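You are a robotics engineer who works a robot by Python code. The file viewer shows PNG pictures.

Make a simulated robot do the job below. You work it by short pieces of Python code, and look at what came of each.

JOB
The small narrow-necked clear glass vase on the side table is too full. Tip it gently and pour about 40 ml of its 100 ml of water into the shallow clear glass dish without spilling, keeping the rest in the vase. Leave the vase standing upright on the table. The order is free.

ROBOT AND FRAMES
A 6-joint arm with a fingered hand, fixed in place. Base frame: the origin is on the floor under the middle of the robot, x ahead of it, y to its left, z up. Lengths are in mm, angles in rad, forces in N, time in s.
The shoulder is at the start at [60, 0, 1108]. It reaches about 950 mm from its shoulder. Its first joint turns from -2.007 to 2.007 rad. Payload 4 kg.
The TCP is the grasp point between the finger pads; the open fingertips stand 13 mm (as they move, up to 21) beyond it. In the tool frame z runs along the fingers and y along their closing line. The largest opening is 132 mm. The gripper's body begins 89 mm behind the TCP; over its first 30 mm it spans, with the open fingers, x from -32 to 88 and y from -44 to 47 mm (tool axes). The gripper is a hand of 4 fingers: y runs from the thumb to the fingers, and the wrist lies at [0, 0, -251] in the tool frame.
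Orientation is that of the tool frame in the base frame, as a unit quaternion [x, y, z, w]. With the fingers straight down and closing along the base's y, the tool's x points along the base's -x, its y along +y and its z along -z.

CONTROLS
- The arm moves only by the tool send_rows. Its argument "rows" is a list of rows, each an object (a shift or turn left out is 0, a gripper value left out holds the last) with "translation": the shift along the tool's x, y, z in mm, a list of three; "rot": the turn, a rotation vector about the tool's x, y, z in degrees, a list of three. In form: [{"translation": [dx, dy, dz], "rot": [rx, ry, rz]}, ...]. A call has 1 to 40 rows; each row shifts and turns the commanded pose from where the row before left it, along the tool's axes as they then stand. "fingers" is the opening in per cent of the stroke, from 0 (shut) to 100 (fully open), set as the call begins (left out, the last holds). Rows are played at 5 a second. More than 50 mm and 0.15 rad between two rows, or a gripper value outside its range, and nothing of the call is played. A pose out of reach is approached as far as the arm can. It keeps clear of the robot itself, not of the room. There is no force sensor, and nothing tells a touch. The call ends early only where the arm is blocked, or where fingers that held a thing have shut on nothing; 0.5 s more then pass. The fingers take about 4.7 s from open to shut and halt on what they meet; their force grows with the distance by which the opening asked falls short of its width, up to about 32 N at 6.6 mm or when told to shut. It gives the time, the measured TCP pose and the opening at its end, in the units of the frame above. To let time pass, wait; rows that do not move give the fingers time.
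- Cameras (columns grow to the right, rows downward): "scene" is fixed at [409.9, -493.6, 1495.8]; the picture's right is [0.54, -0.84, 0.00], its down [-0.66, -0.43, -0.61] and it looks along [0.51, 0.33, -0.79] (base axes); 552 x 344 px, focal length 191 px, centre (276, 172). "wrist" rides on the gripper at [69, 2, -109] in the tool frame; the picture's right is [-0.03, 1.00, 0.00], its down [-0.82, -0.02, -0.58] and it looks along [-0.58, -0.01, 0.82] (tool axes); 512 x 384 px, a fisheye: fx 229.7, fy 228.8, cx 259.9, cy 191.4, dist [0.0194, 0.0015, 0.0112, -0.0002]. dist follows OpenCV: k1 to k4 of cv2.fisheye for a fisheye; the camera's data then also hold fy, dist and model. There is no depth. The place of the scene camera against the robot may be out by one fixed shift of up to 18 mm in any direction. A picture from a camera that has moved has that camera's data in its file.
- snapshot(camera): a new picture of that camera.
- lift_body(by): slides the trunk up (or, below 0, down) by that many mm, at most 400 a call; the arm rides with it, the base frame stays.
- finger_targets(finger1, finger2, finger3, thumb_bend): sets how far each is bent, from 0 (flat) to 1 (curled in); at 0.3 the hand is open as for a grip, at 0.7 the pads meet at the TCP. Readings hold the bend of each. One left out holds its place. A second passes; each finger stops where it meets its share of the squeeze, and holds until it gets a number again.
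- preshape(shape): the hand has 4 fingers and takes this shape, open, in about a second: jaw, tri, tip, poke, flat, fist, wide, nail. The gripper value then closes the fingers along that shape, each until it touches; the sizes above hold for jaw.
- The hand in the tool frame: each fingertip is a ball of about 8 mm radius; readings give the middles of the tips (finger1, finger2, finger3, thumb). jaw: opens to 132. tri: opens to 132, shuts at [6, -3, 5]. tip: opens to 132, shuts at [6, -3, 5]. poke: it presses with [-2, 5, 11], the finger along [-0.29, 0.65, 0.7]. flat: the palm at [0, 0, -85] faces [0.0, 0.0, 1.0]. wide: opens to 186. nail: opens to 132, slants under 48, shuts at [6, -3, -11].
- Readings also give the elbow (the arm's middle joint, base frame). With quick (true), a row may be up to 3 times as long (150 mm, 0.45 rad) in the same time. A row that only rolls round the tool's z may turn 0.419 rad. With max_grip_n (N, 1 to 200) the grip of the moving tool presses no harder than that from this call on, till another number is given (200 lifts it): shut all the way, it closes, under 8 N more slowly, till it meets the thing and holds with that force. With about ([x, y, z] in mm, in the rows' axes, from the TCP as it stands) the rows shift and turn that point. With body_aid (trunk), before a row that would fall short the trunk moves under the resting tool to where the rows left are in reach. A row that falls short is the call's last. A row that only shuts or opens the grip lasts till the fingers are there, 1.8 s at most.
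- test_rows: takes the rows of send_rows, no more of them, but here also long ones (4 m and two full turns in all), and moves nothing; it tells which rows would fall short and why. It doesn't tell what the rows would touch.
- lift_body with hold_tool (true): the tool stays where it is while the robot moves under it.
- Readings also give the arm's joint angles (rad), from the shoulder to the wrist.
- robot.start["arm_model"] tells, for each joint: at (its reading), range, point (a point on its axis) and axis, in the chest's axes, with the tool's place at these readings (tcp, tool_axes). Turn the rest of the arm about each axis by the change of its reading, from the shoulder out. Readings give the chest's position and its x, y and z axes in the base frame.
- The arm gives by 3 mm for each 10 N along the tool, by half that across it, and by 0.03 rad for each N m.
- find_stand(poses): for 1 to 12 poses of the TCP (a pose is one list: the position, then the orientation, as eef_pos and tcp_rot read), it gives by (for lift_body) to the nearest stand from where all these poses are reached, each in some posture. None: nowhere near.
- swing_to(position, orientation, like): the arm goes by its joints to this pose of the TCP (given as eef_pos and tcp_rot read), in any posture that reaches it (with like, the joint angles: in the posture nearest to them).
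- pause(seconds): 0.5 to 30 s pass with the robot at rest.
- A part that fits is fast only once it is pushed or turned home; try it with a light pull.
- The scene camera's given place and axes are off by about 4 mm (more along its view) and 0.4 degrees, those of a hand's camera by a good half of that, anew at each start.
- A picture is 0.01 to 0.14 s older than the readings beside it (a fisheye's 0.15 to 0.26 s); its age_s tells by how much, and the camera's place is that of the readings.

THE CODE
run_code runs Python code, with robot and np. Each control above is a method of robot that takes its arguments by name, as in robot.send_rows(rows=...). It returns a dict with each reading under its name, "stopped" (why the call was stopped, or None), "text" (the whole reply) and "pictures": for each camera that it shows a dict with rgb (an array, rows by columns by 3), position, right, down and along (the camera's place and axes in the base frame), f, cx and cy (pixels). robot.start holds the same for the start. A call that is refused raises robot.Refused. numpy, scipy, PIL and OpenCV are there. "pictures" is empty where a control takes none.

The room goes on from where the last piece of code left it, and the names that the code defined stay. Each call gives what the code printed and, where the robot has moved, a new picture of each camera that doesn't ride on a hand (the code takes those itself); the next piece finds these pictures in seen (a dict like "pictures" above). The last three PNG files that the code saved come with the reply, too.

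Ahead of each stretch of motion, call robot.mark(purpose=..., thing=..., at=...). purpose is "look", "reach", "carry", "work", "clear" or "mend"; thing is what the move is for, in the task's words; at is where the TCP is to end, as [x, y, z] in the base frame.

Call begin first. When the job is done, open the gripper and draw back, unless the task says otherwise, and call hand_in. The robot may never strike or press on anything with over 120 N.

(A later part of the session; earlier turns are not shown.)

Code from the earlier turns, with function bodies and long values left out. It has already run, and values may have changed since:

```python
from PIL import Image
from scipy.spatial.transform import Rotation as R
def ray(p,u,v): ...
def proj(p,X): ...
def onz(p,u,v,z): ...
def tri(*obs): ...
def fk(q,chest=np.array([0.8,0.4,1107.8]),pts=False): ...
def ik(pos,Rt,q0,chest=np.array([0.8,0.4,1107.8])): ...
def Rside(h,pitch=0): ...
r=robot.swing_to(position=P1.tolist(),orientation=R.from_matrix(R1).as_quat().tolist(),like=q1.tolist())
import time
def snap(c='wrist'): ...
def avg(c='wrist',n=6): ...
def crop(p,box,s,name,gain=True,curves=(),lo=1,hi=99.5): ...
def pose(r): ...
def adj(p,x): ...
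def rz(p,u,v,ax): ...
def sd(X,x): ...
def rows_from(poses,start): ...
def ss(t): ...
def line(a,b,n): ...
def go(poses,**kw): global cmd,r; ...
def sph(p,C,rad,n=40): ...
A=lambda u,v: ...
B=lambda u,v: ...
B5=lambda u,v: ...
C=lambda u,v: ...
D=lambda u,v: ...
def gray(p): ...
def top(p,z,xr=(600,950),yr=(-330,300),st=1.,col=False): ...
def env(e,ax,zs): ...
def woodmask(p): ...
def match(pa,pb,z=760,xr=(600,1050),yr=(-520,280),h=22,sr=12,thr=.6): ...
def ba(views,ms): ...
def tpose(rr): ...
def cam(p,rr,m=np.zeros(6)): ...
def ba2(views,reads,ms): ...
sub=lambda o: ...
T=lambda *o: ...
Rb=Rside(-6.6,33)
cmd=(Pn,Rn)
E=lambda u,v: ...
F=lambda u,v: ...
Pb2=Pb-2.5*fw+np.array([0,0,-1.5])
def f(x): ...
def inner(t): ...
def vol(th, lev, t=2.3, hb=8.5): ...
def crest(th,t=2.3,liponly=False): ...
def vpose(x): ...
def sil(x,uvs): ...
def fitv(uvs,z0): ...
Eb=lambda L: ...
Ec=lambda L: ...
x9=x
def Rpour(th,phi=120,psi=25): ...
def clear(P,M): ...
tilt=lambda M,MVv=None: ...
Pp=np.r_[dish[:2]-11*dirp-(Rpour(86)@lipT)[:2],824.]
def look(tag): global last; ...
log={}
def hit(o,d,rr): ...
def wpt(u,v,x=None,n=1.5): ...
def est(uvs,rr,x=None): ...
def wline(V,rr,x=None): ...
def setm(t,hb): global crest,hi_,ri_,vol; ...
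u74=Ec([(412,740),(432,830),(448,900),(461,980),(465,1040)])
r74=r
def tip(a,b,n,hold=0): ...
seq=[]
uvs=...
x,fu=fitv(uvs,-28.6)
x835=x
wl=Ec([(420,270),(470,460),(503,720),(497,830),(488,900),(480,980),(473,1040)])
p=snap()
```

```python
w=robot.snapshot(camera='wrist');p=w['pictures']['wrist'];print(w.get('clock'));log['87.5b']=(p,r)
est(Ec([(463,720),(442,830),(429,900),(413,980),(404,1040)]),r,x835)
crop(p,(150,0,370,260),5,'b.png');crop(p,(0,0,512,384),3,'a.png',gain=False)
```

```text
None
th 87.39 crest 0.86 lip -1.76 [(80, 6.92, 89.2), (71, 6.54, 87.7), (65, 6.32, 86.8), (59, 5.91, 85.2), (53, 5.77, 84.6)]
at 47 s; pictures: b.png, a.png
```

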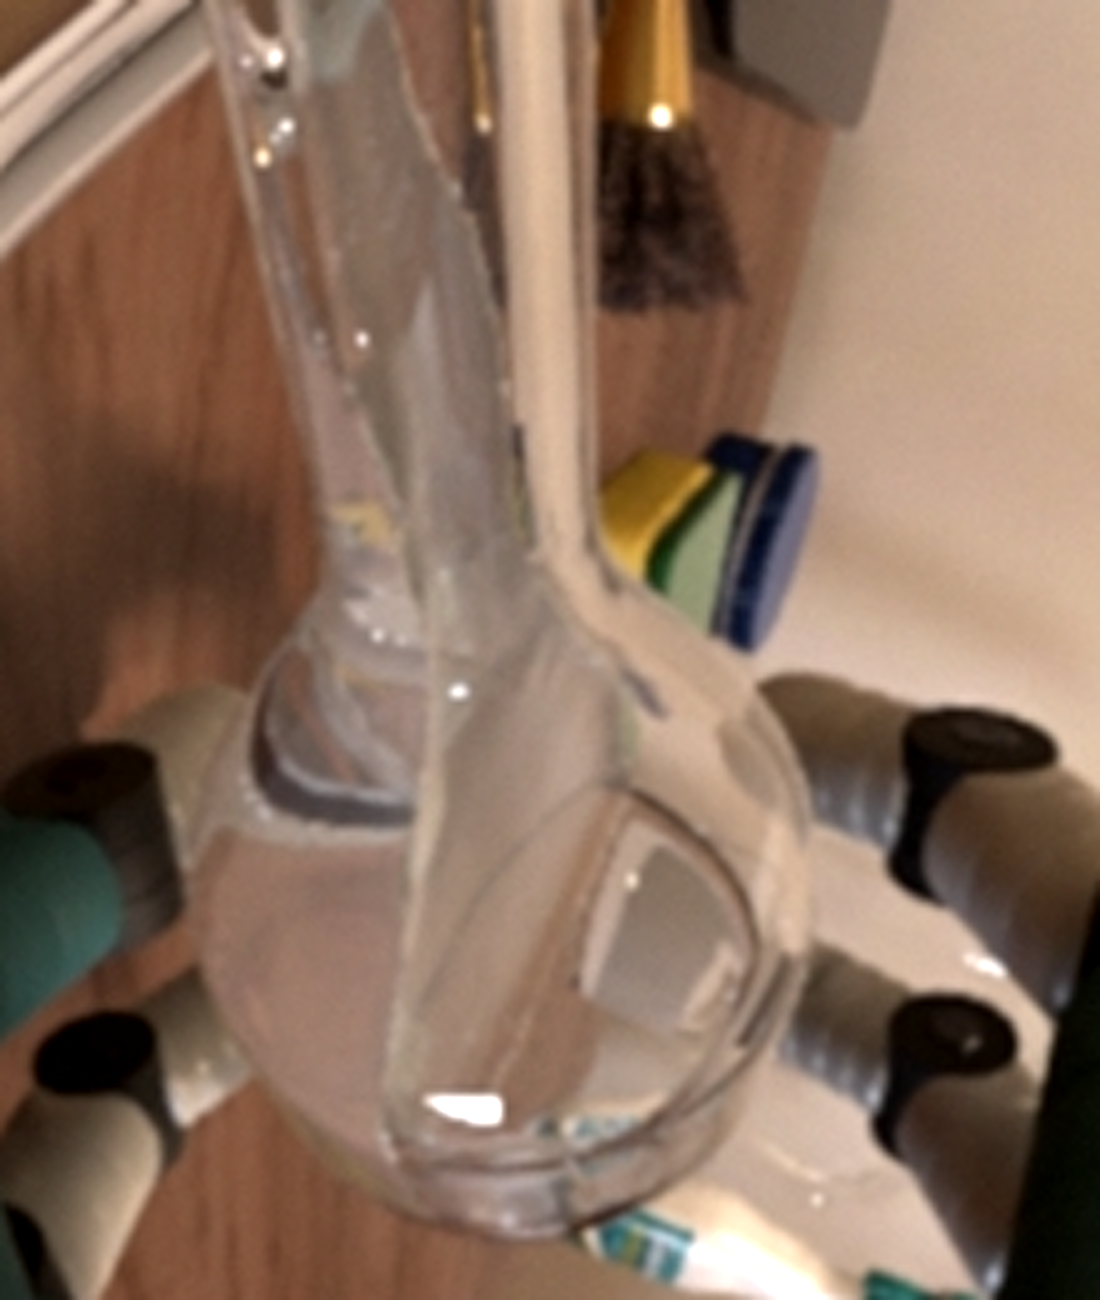

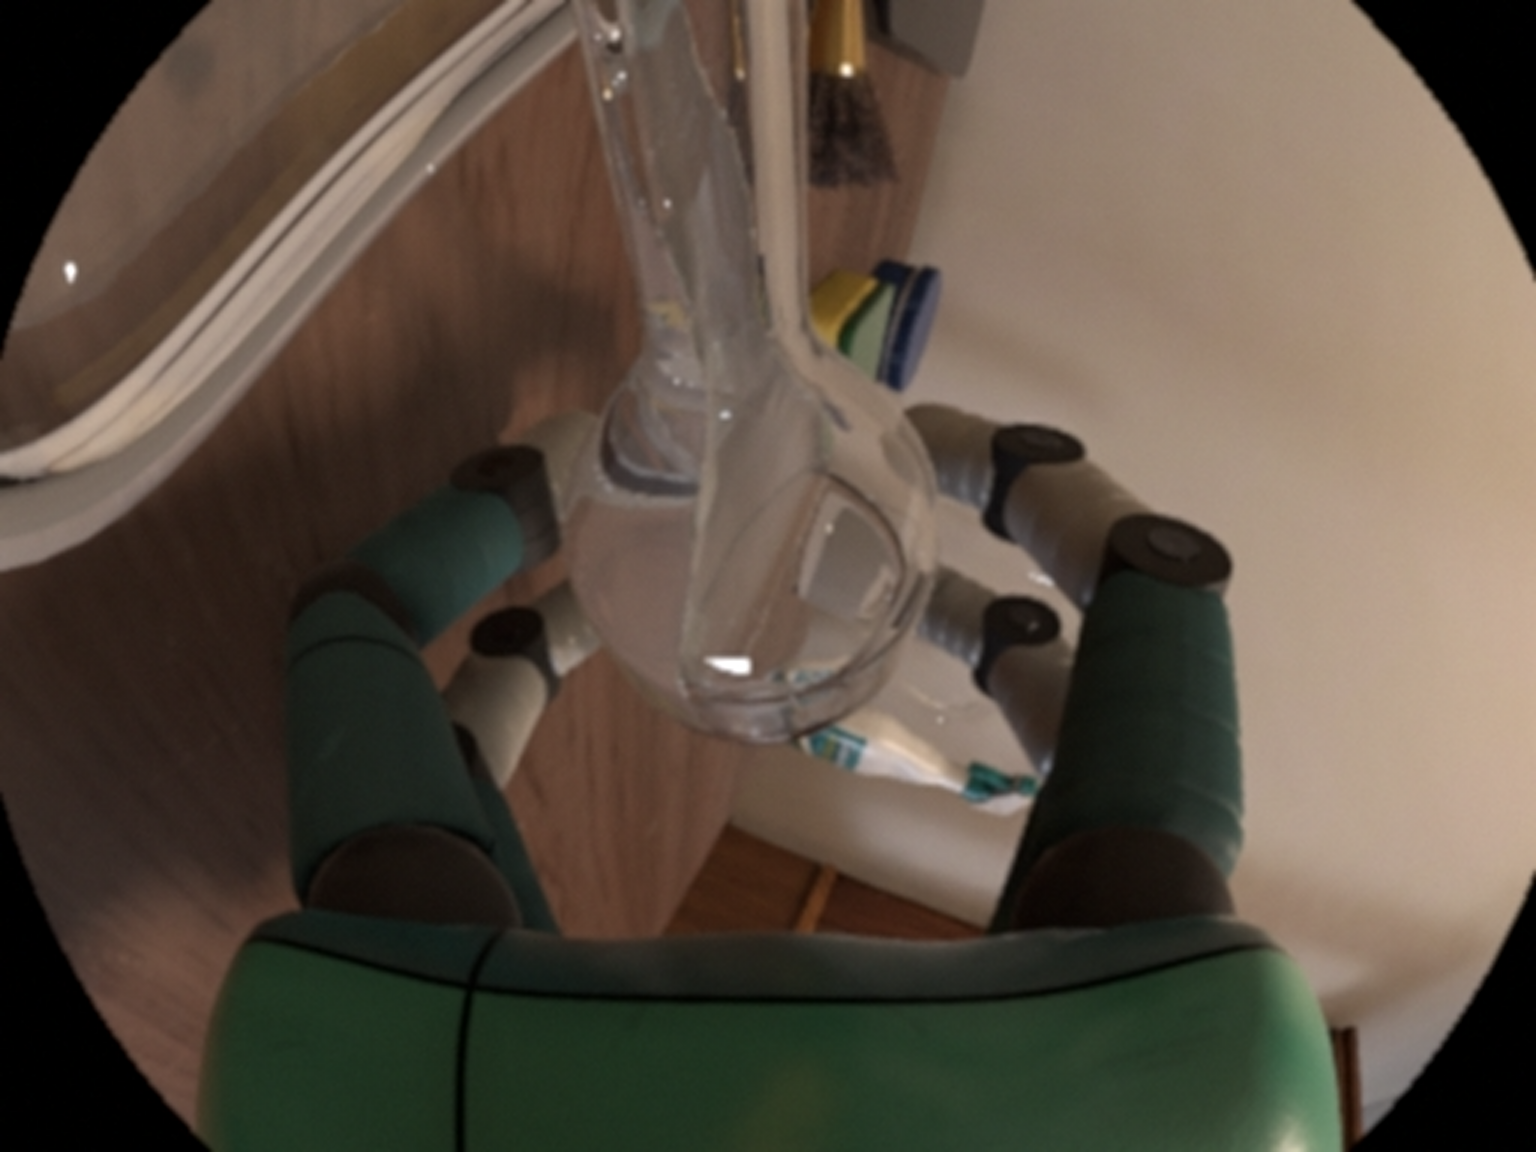

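```python
pa=snap();log['87.5c']=(pa,r)
go([(Pp,Rpour(t)) for t in np.linspace(87.5,89.0,9)[1:]]+[(Pp,Rpour(89.0))]*4)
p=snap();log['89a']=(p,r);print(r['fingertips'],tilt(tpose(r)[1]))
crop(pa,(150,0,370,260),5,'a.png');crop(p,(150,0,370,260),5,'b.png')
```

```text
t 52.8 stop None pos [745.8 -42.6 825.1] err [ 0.9  0.5 -0.9] [ 0.11 -0.1  -0.15] open 56.3 q [0.045, 1.213, 0.0, 1.805, 0.056, -1.077, -0.237]
[[18.0, 28.8, 4.6], [-17.9, 33.0, 4.1], [-18.5, -39.2, 5.2], [18.4, -37.9, 4.9]] 88.78786342393026
at 53 s; pictures: scene, a.png, b.png
```

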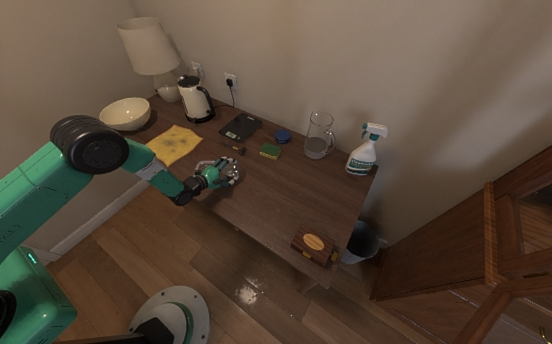

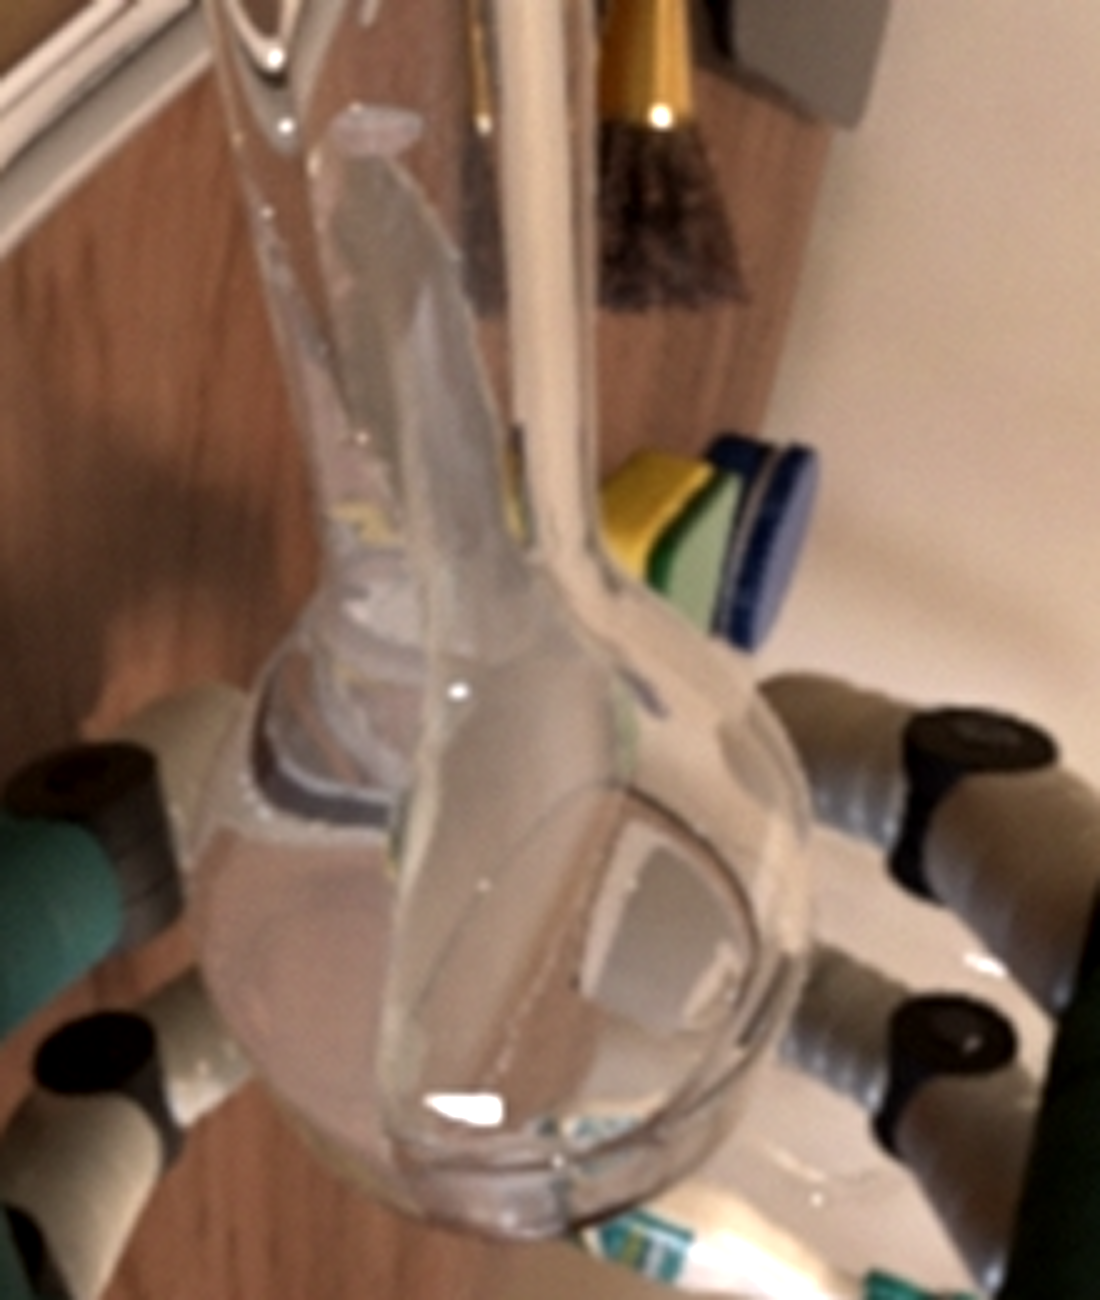

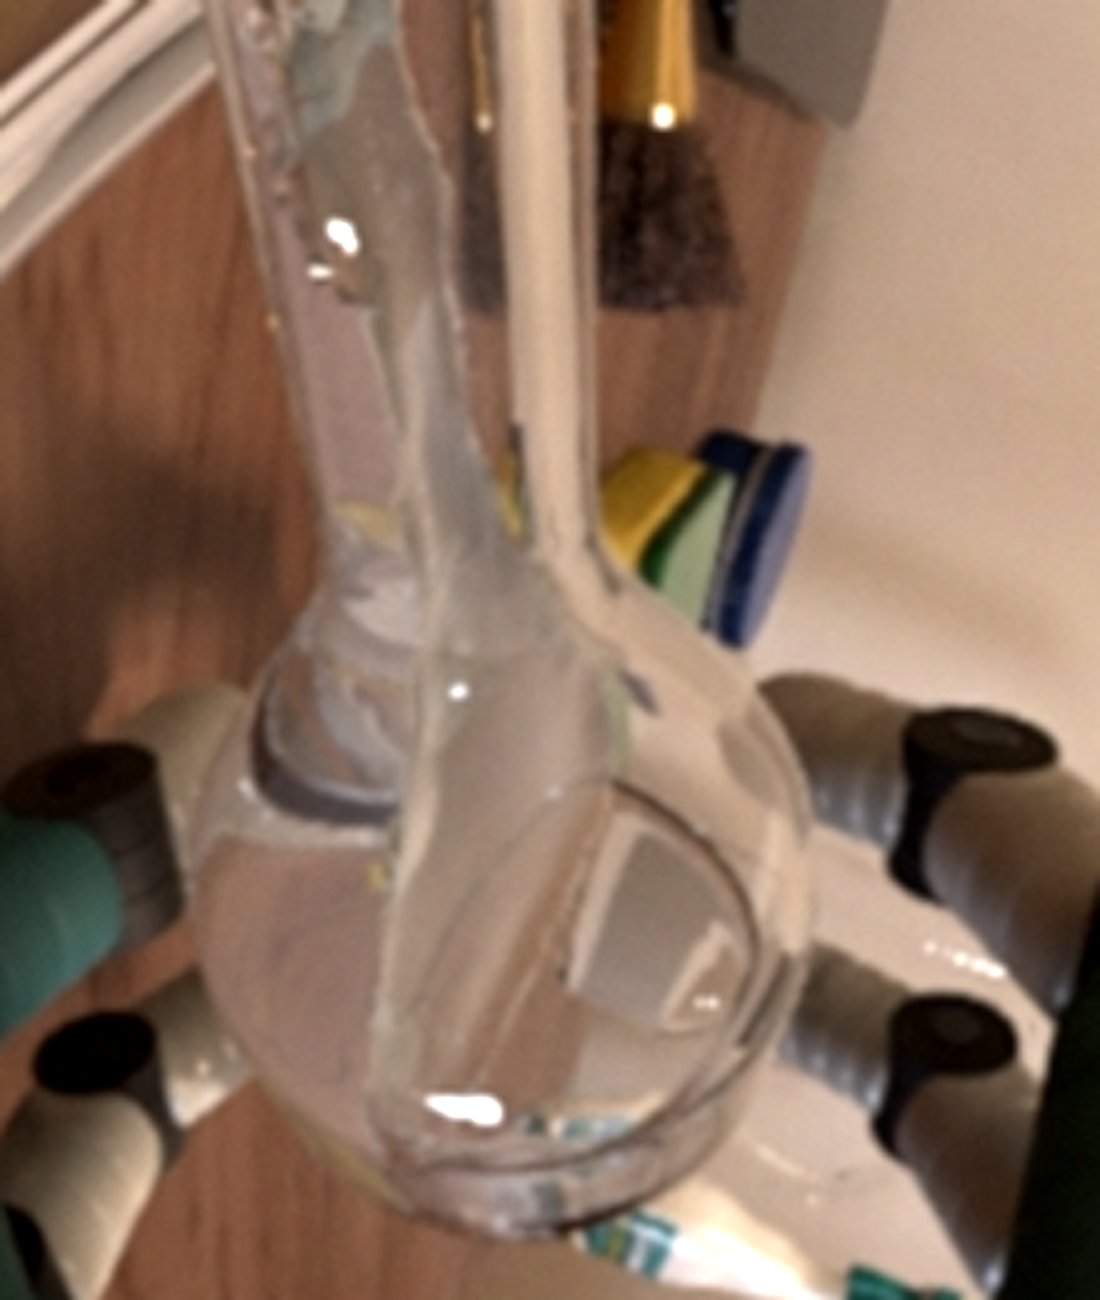

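```python
est(Ec([(393,900),(383,980),(378,1040)]),log['87.5c'][1],x835)
est(Ec([(383,900),(374,980),(367,1040)]),r,x835)
p=snap();log['89b']=(p,r)
crop(p,(150,0,370,260),5,'b.png');crop(p,(0,0,512,384),3,'a.png',gain=False)
```

```text
th 87.39 crest 0.86 lip -1.76 [(65, 3.71, 76.2), (58, 3.56, 75.6), (52, 3.61, 75.9)]
th 88.45 crest -1.57 lip -4.52 [(64, 1.75, 72.4), (57, 1.75, 72.3), (52, 1.7, 72.1)]
at 56 s; pictures: b.png, a.png
```

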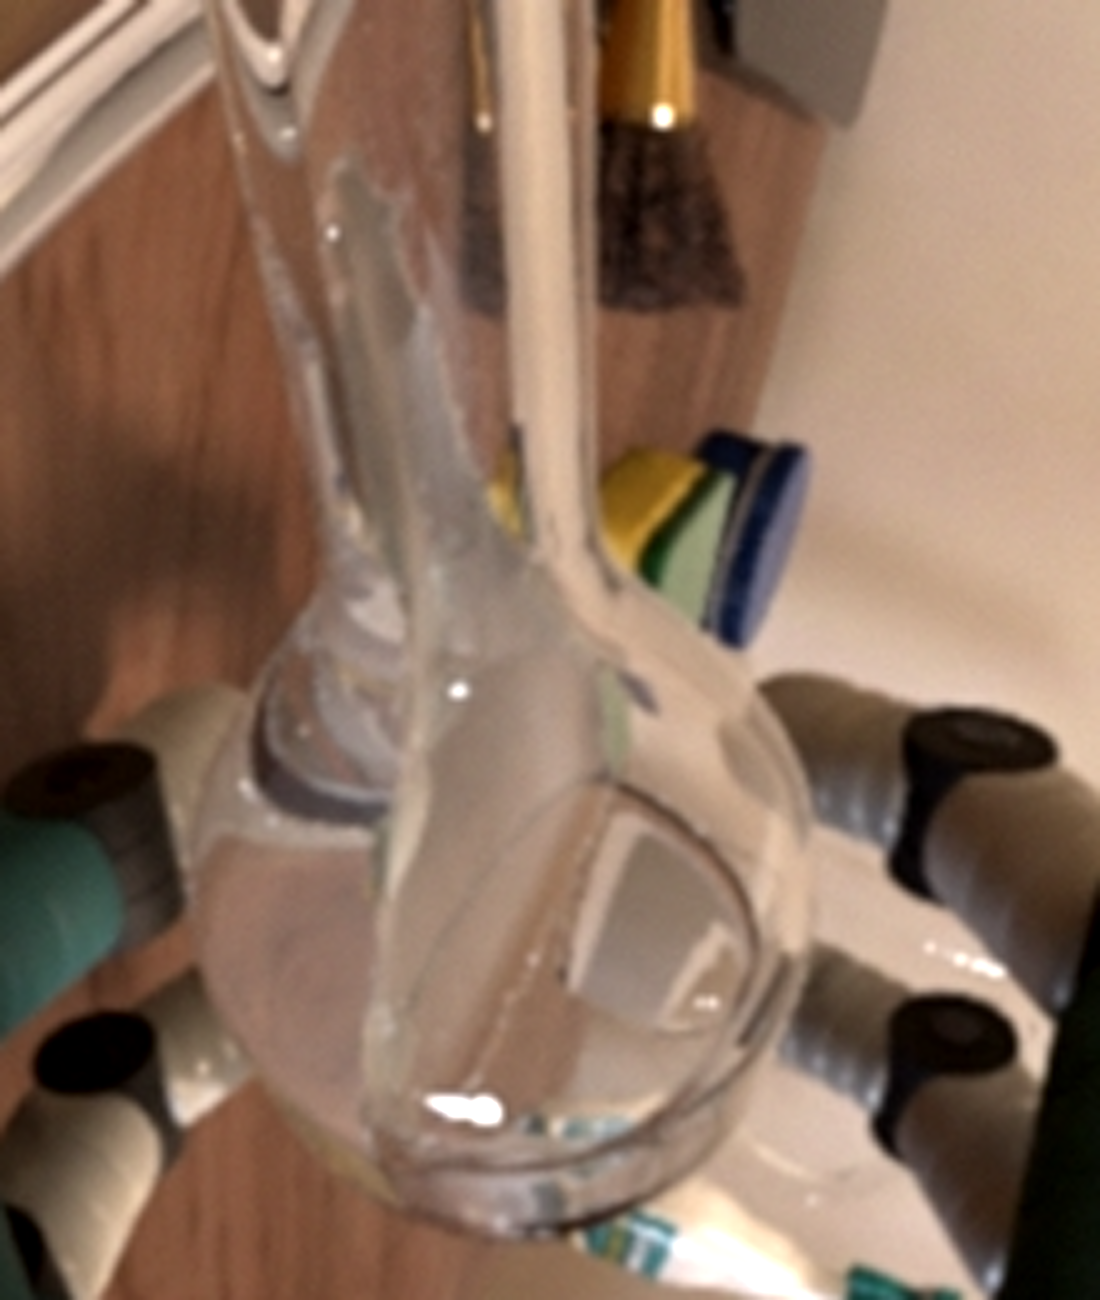

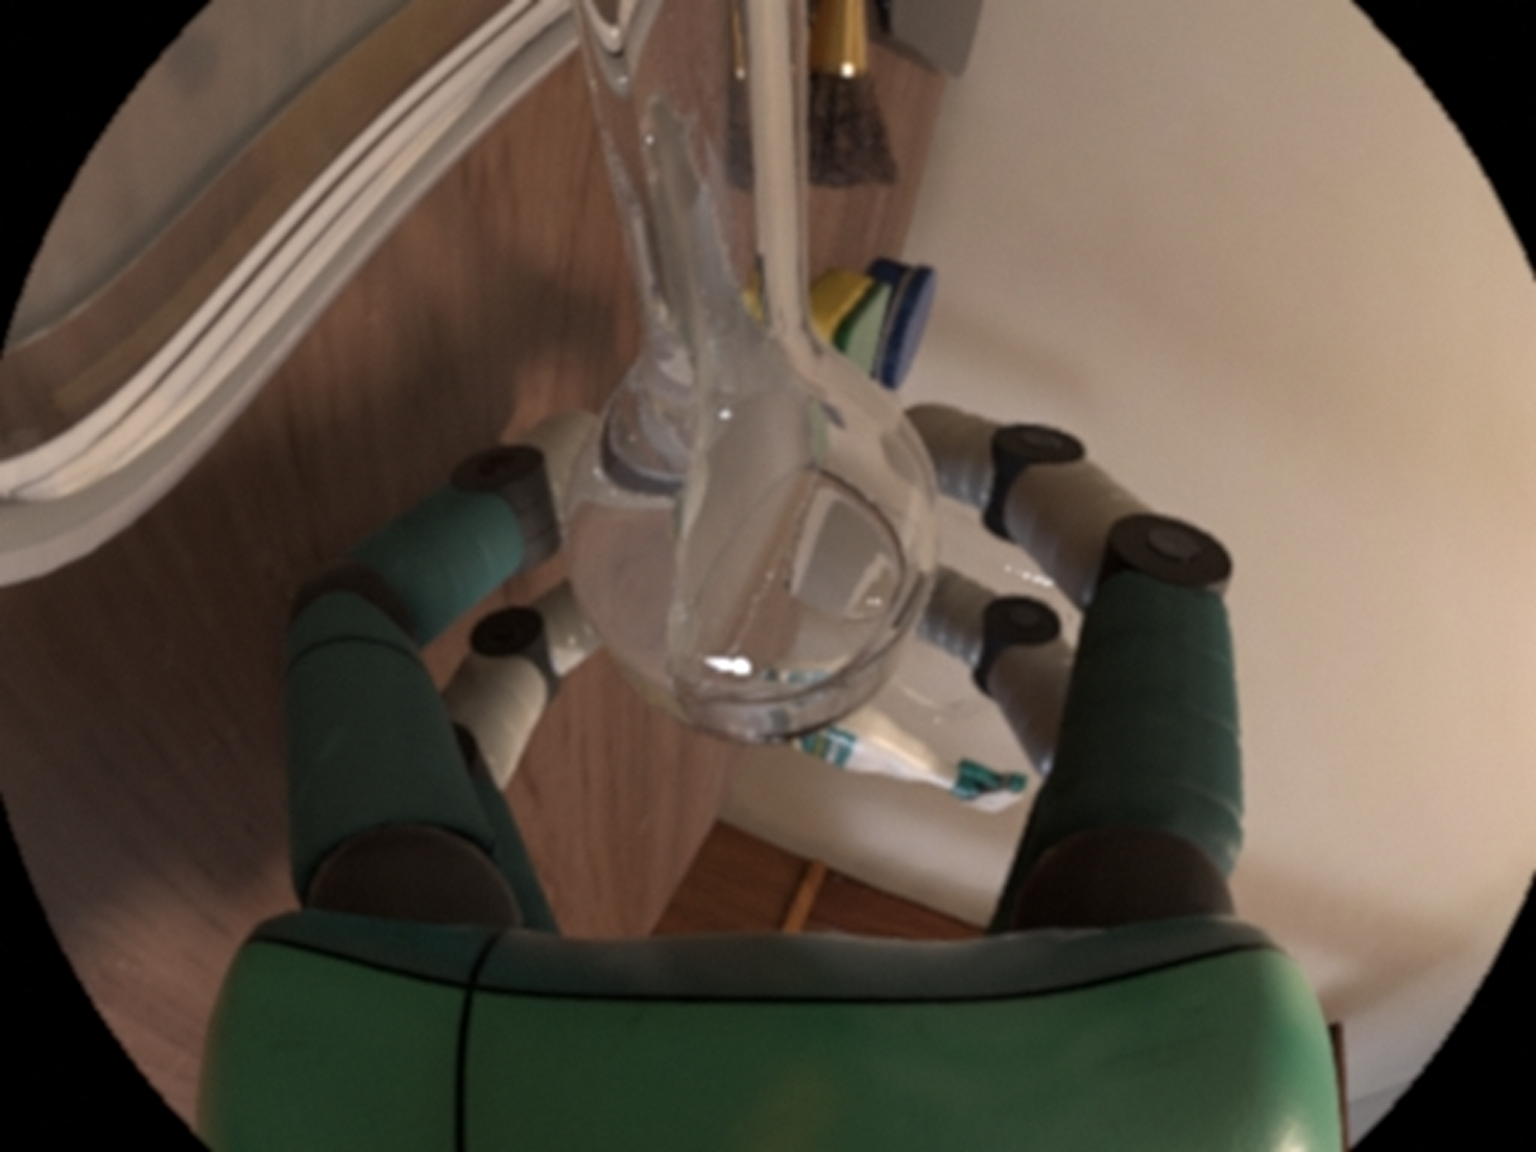

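```python
go([(Pp,Rpour(t)) for t in np.linspace(89.0,90.05,6)[1:]]+[(Pp,Rpour(90.05))]*14)
p=snap();log['90a']=(p,r);print(r['fingertips'],tilt(tpose(r)[1]))
crop(p,(150,0,370,260),5,'b.png');crop(p,(0,0,512,384),3,'a.png',gain=False)
```

```text
t 61.6 stop None pos [746.1 -42.9 825.4] err [ 1.2  0.2 -0.6] [ 0.3  -0.03 -0.19] open 56.3 q [0.044, 1.218, 0.0, 1.803, 0.065, -1.091, -0.255]
[[18.0, 28.8, 4.6], [-17.9, 33.0, 4.1], [-18.5, -39.2, 5.2], [18.4, -37.9, 4.9]] 89.89497440631104
at 62 s; pictures: scene, b.png, a.png
```

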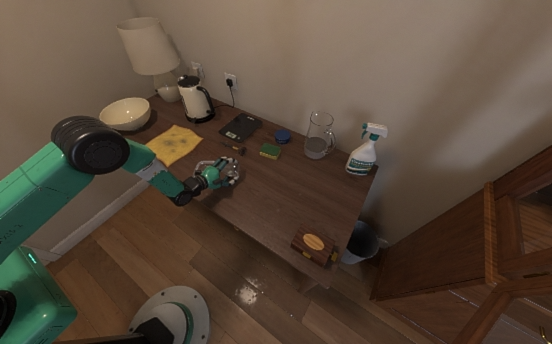

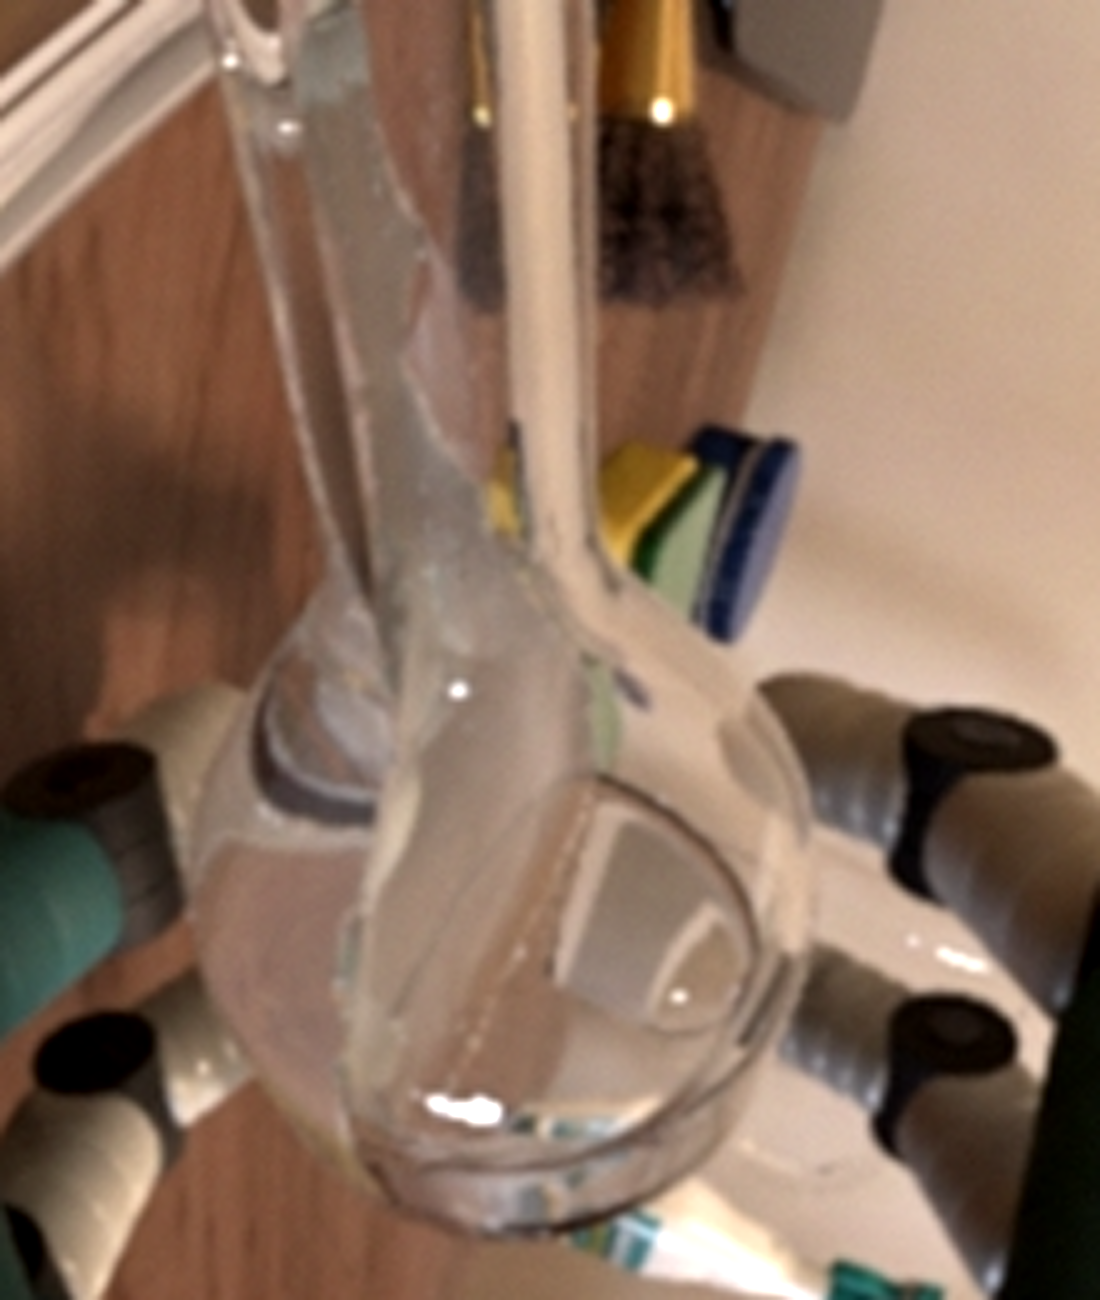

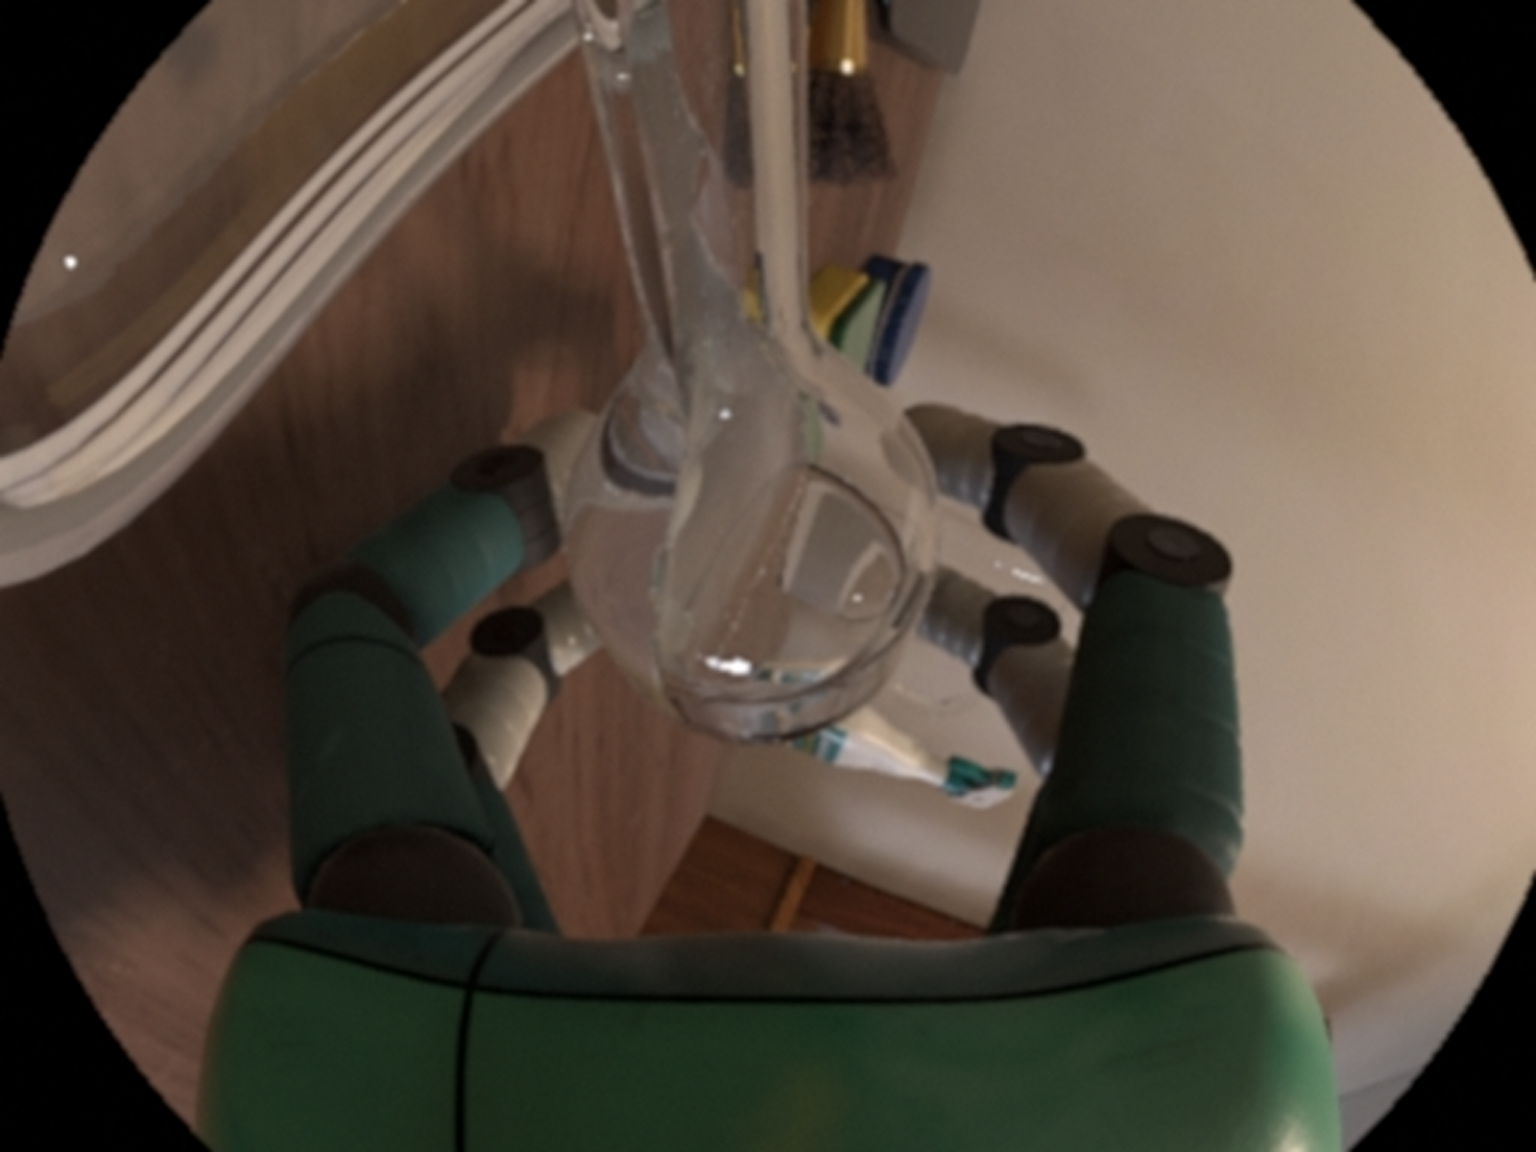

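```python
r90=r
robot.mark(purpose='work',thing='end the pour from the vase over the shallow clear glass dish',at=Pp.tolist())
tip(90.05,74,10)
est(Ec([(362,900),(349,980),(345,1040)]),r90,x835)
time.sleep(1.)
look('74b')
```

```text
t 64.4 stop None pos [745.8 -43.1 825.5] err [ 0.9  0.  -0.5] [-0.36 -0.07 -0.34] open 56.7 q [0.094, 1.145, 0.0, 1.792, -0.106, -0.855, 0.028]
th 89.55 crest -4.08 lip -7.41 [(64, -1.15, 64.9), (56, -1.47, 63.6), (51, -1.25, 64.5)]
[[18.0, 28.8, 4.6], [-17.9, 33.0, 4.1], [-18.5, -39.2, 5.2], [18.4, -37.9, 4.9]] tilt 74.26 sd 3.083293476615163 chest [1.1, 0.4, 1107.8]
at 64 s; pictures: scene, a.png, b.png, c.png
```

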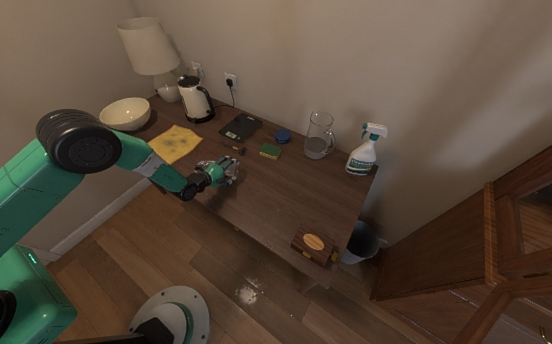

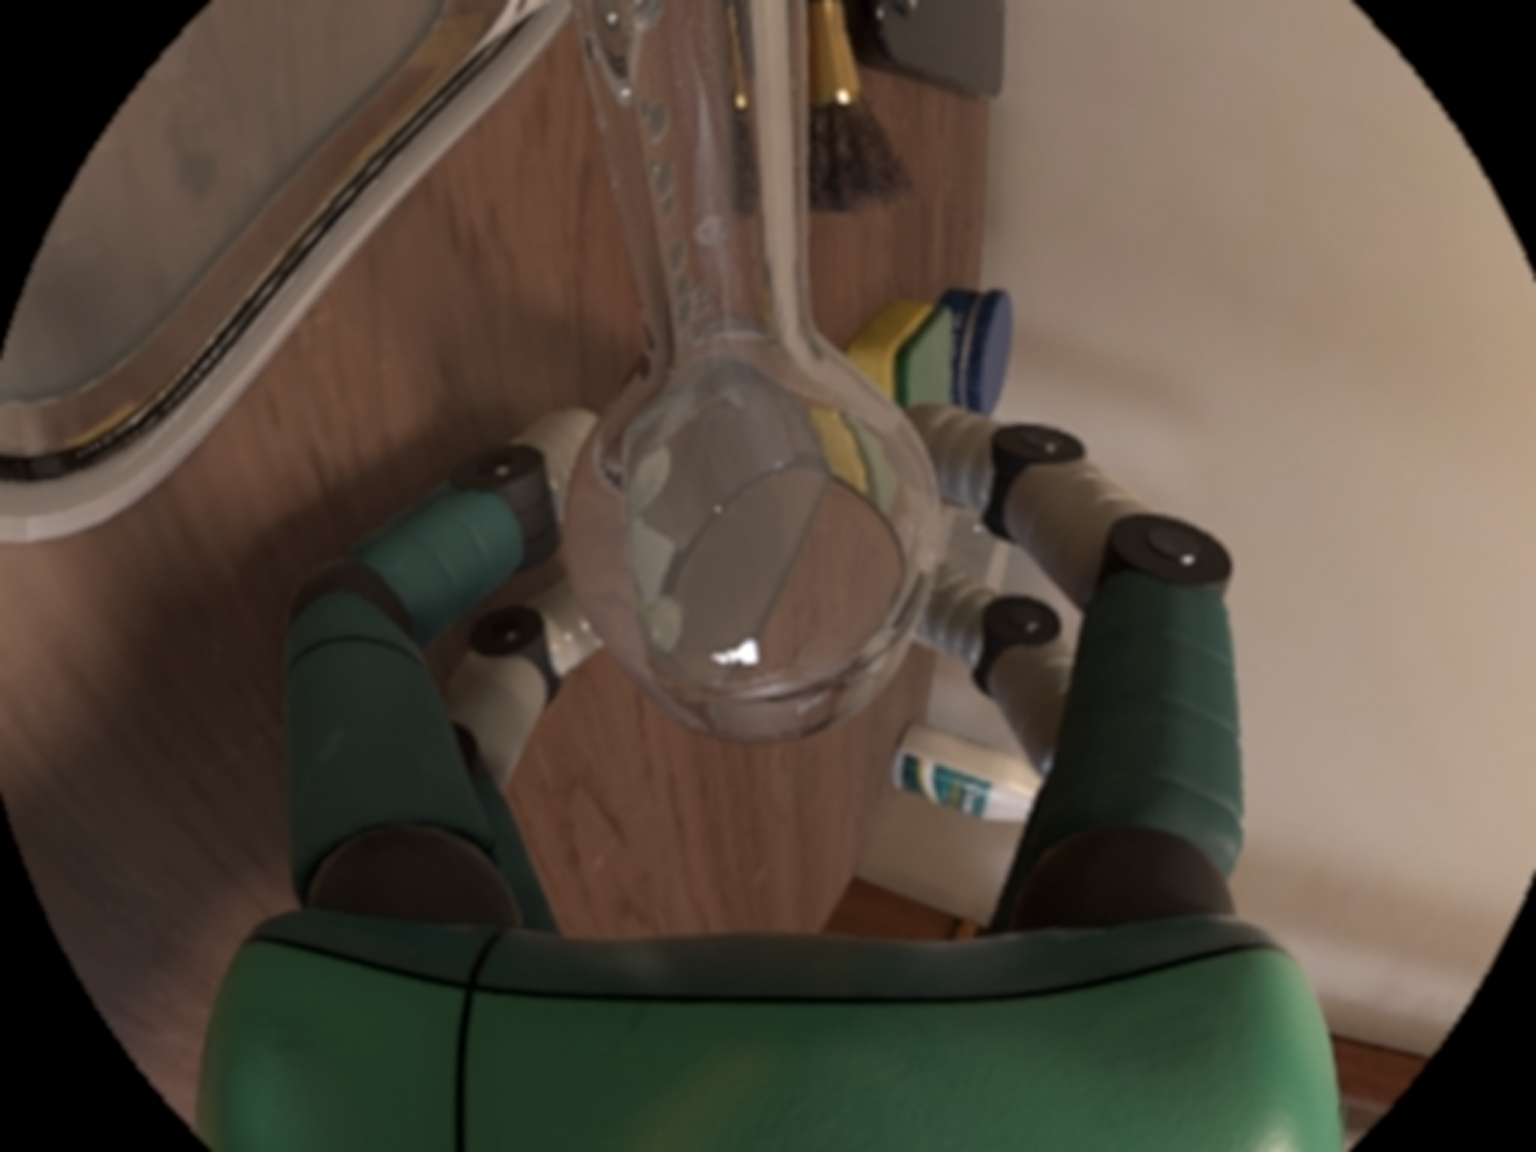

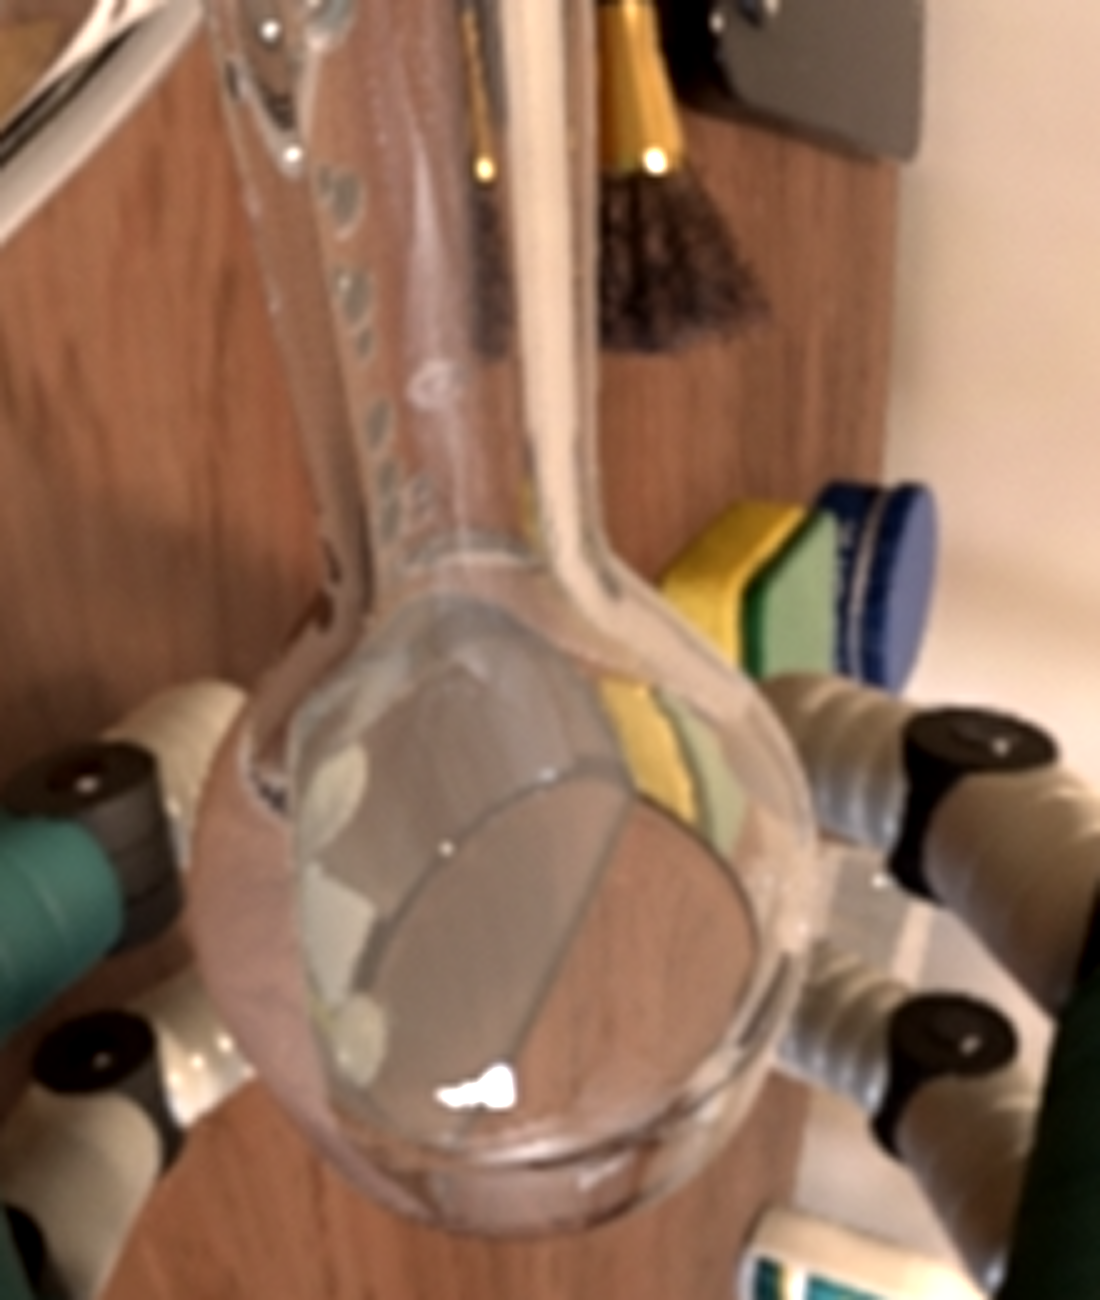

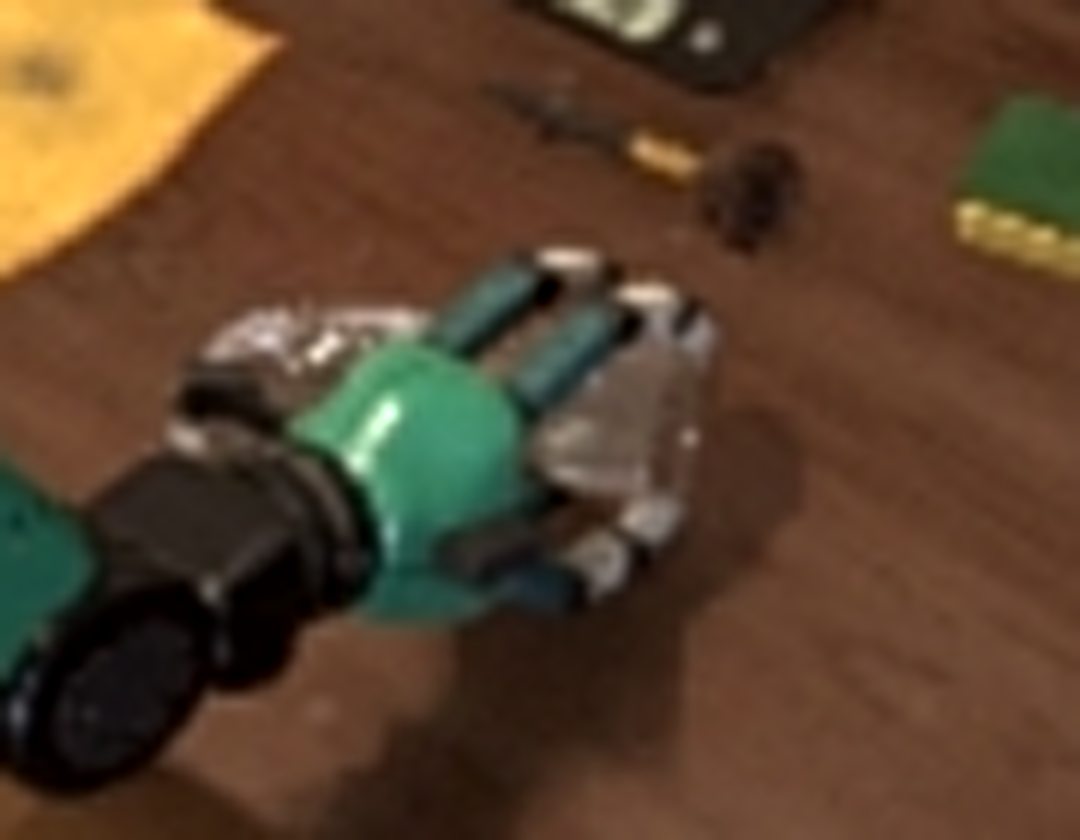

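```python
wl=Ec([(289,770),(294,830),(299,900),(308,980),(322,1040)])
est(wl,r,x835);est(wl,r,x9);est(u74,r74,x9);est(u74,r74,(x9+x835)/2)
```

```text
th 73.92 crest 33.16 lip 33.16 [(68, 9.58, 63.4), (65, 9.9, 64.4), (60, 9.77, 64.0), (54, 9.67, 63.7), (49, 10.17, 65.3)]
th 74.05 crest 32.83 lip 32.83 [(68, 8.94, 61.7), (65, 9.28, 62.7), (61, 9.15, 62.3), (55, 9.0, 61.9), (50, 9.47, 63.4)]
th 73.58 crest 34.04 lip 34.04 [(78, 22.24, 104.0), (72, 22.4, 104.5), (66, 22.77, 105.7), (60, 22.87, 106.0), (55, 22.54, 104.9)]
th 73.51 crest 34.2 lip 34.2 [(78, 22.38, 104.3), (71, 22.59, 105.0), (66, 23.0, 106.3), (60, 23.12, 106.7), (54, 22.8, 105.7)]
at 64 s; pictures: none, as the robot has not moved
```

```python
Pd=Pb2+np.array([0,-2.5,-0.5])
rv=R.from_matrix(cmd[1].T@Rb).as_rotvec();path=[]
for i in range(1,33):
    a=ss(i/22);b=ss((i-17)/15)
    path.append((np.r_[cmd[0][:2]+(Pd[:2]-cmd[0][:2])*a,cmd[0][2]+(Pd[2]-cmd[0][2])*b],cmd[1]@R.from_rotvec(rv*a).as_matrix()))
cl=np.array([clear(*q_) for q_ in path]);print(cl.T)
assert cl[:24].min()>12
robot.mark(purpose='carry',thing='small narrow-necked clear glass vase',at=Pd.tolist())
go(path)
time.sleep(.6)
look('down');print(tpose(r)[0])
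crop(last[0],(150,60,370,260),5,'b.png')
```

```text
[[17.9 17.5 17.  16.3 15.7 15.3 15.1 15.3 15.9 16.9 18.5 20.5 22.8 25.4
  28.2 31.  33.7 35.6 36.3 35.7 34.  31.1 27.5 23.6 19.7 15.9 12.3  9.
   6.2  4.1  2.7  2.2]
 [25.9 25.7 25.3 25.  24.6 24.2 24.  23.8 24.  24.5 25.4 26.5 27.8 29.4
  31.3 33.1 35.  36.2 36.4 35.4 33.4 30.3 26.7 22.8 19.  15.1 11.5  8.2
   5.5  3.3  1.9  1.4]]
t 71.2 stop None pos [773.1 -84.8 787. ] err [ 1.  -0.5  0. ] [-0.3  -0.22 -0.08] open 56.3 q [0.119, 1.241, 0.0, 1.597, -0.002, -0.695, 1.567]
[[18.0, 28.8, 4.6], [-18.3, 33.7, 5.1], [-18.5, -39.2, 5.2], [19.5, -36.5, 4.2]] tilt 0.51 sd 3.040668976408457 chest [1.1, 0.4, 1107.8]
[772.17191681 -84.5621602  787.93855627]
at 71 s; pictures: scene, a.png, c.png, b.png
```

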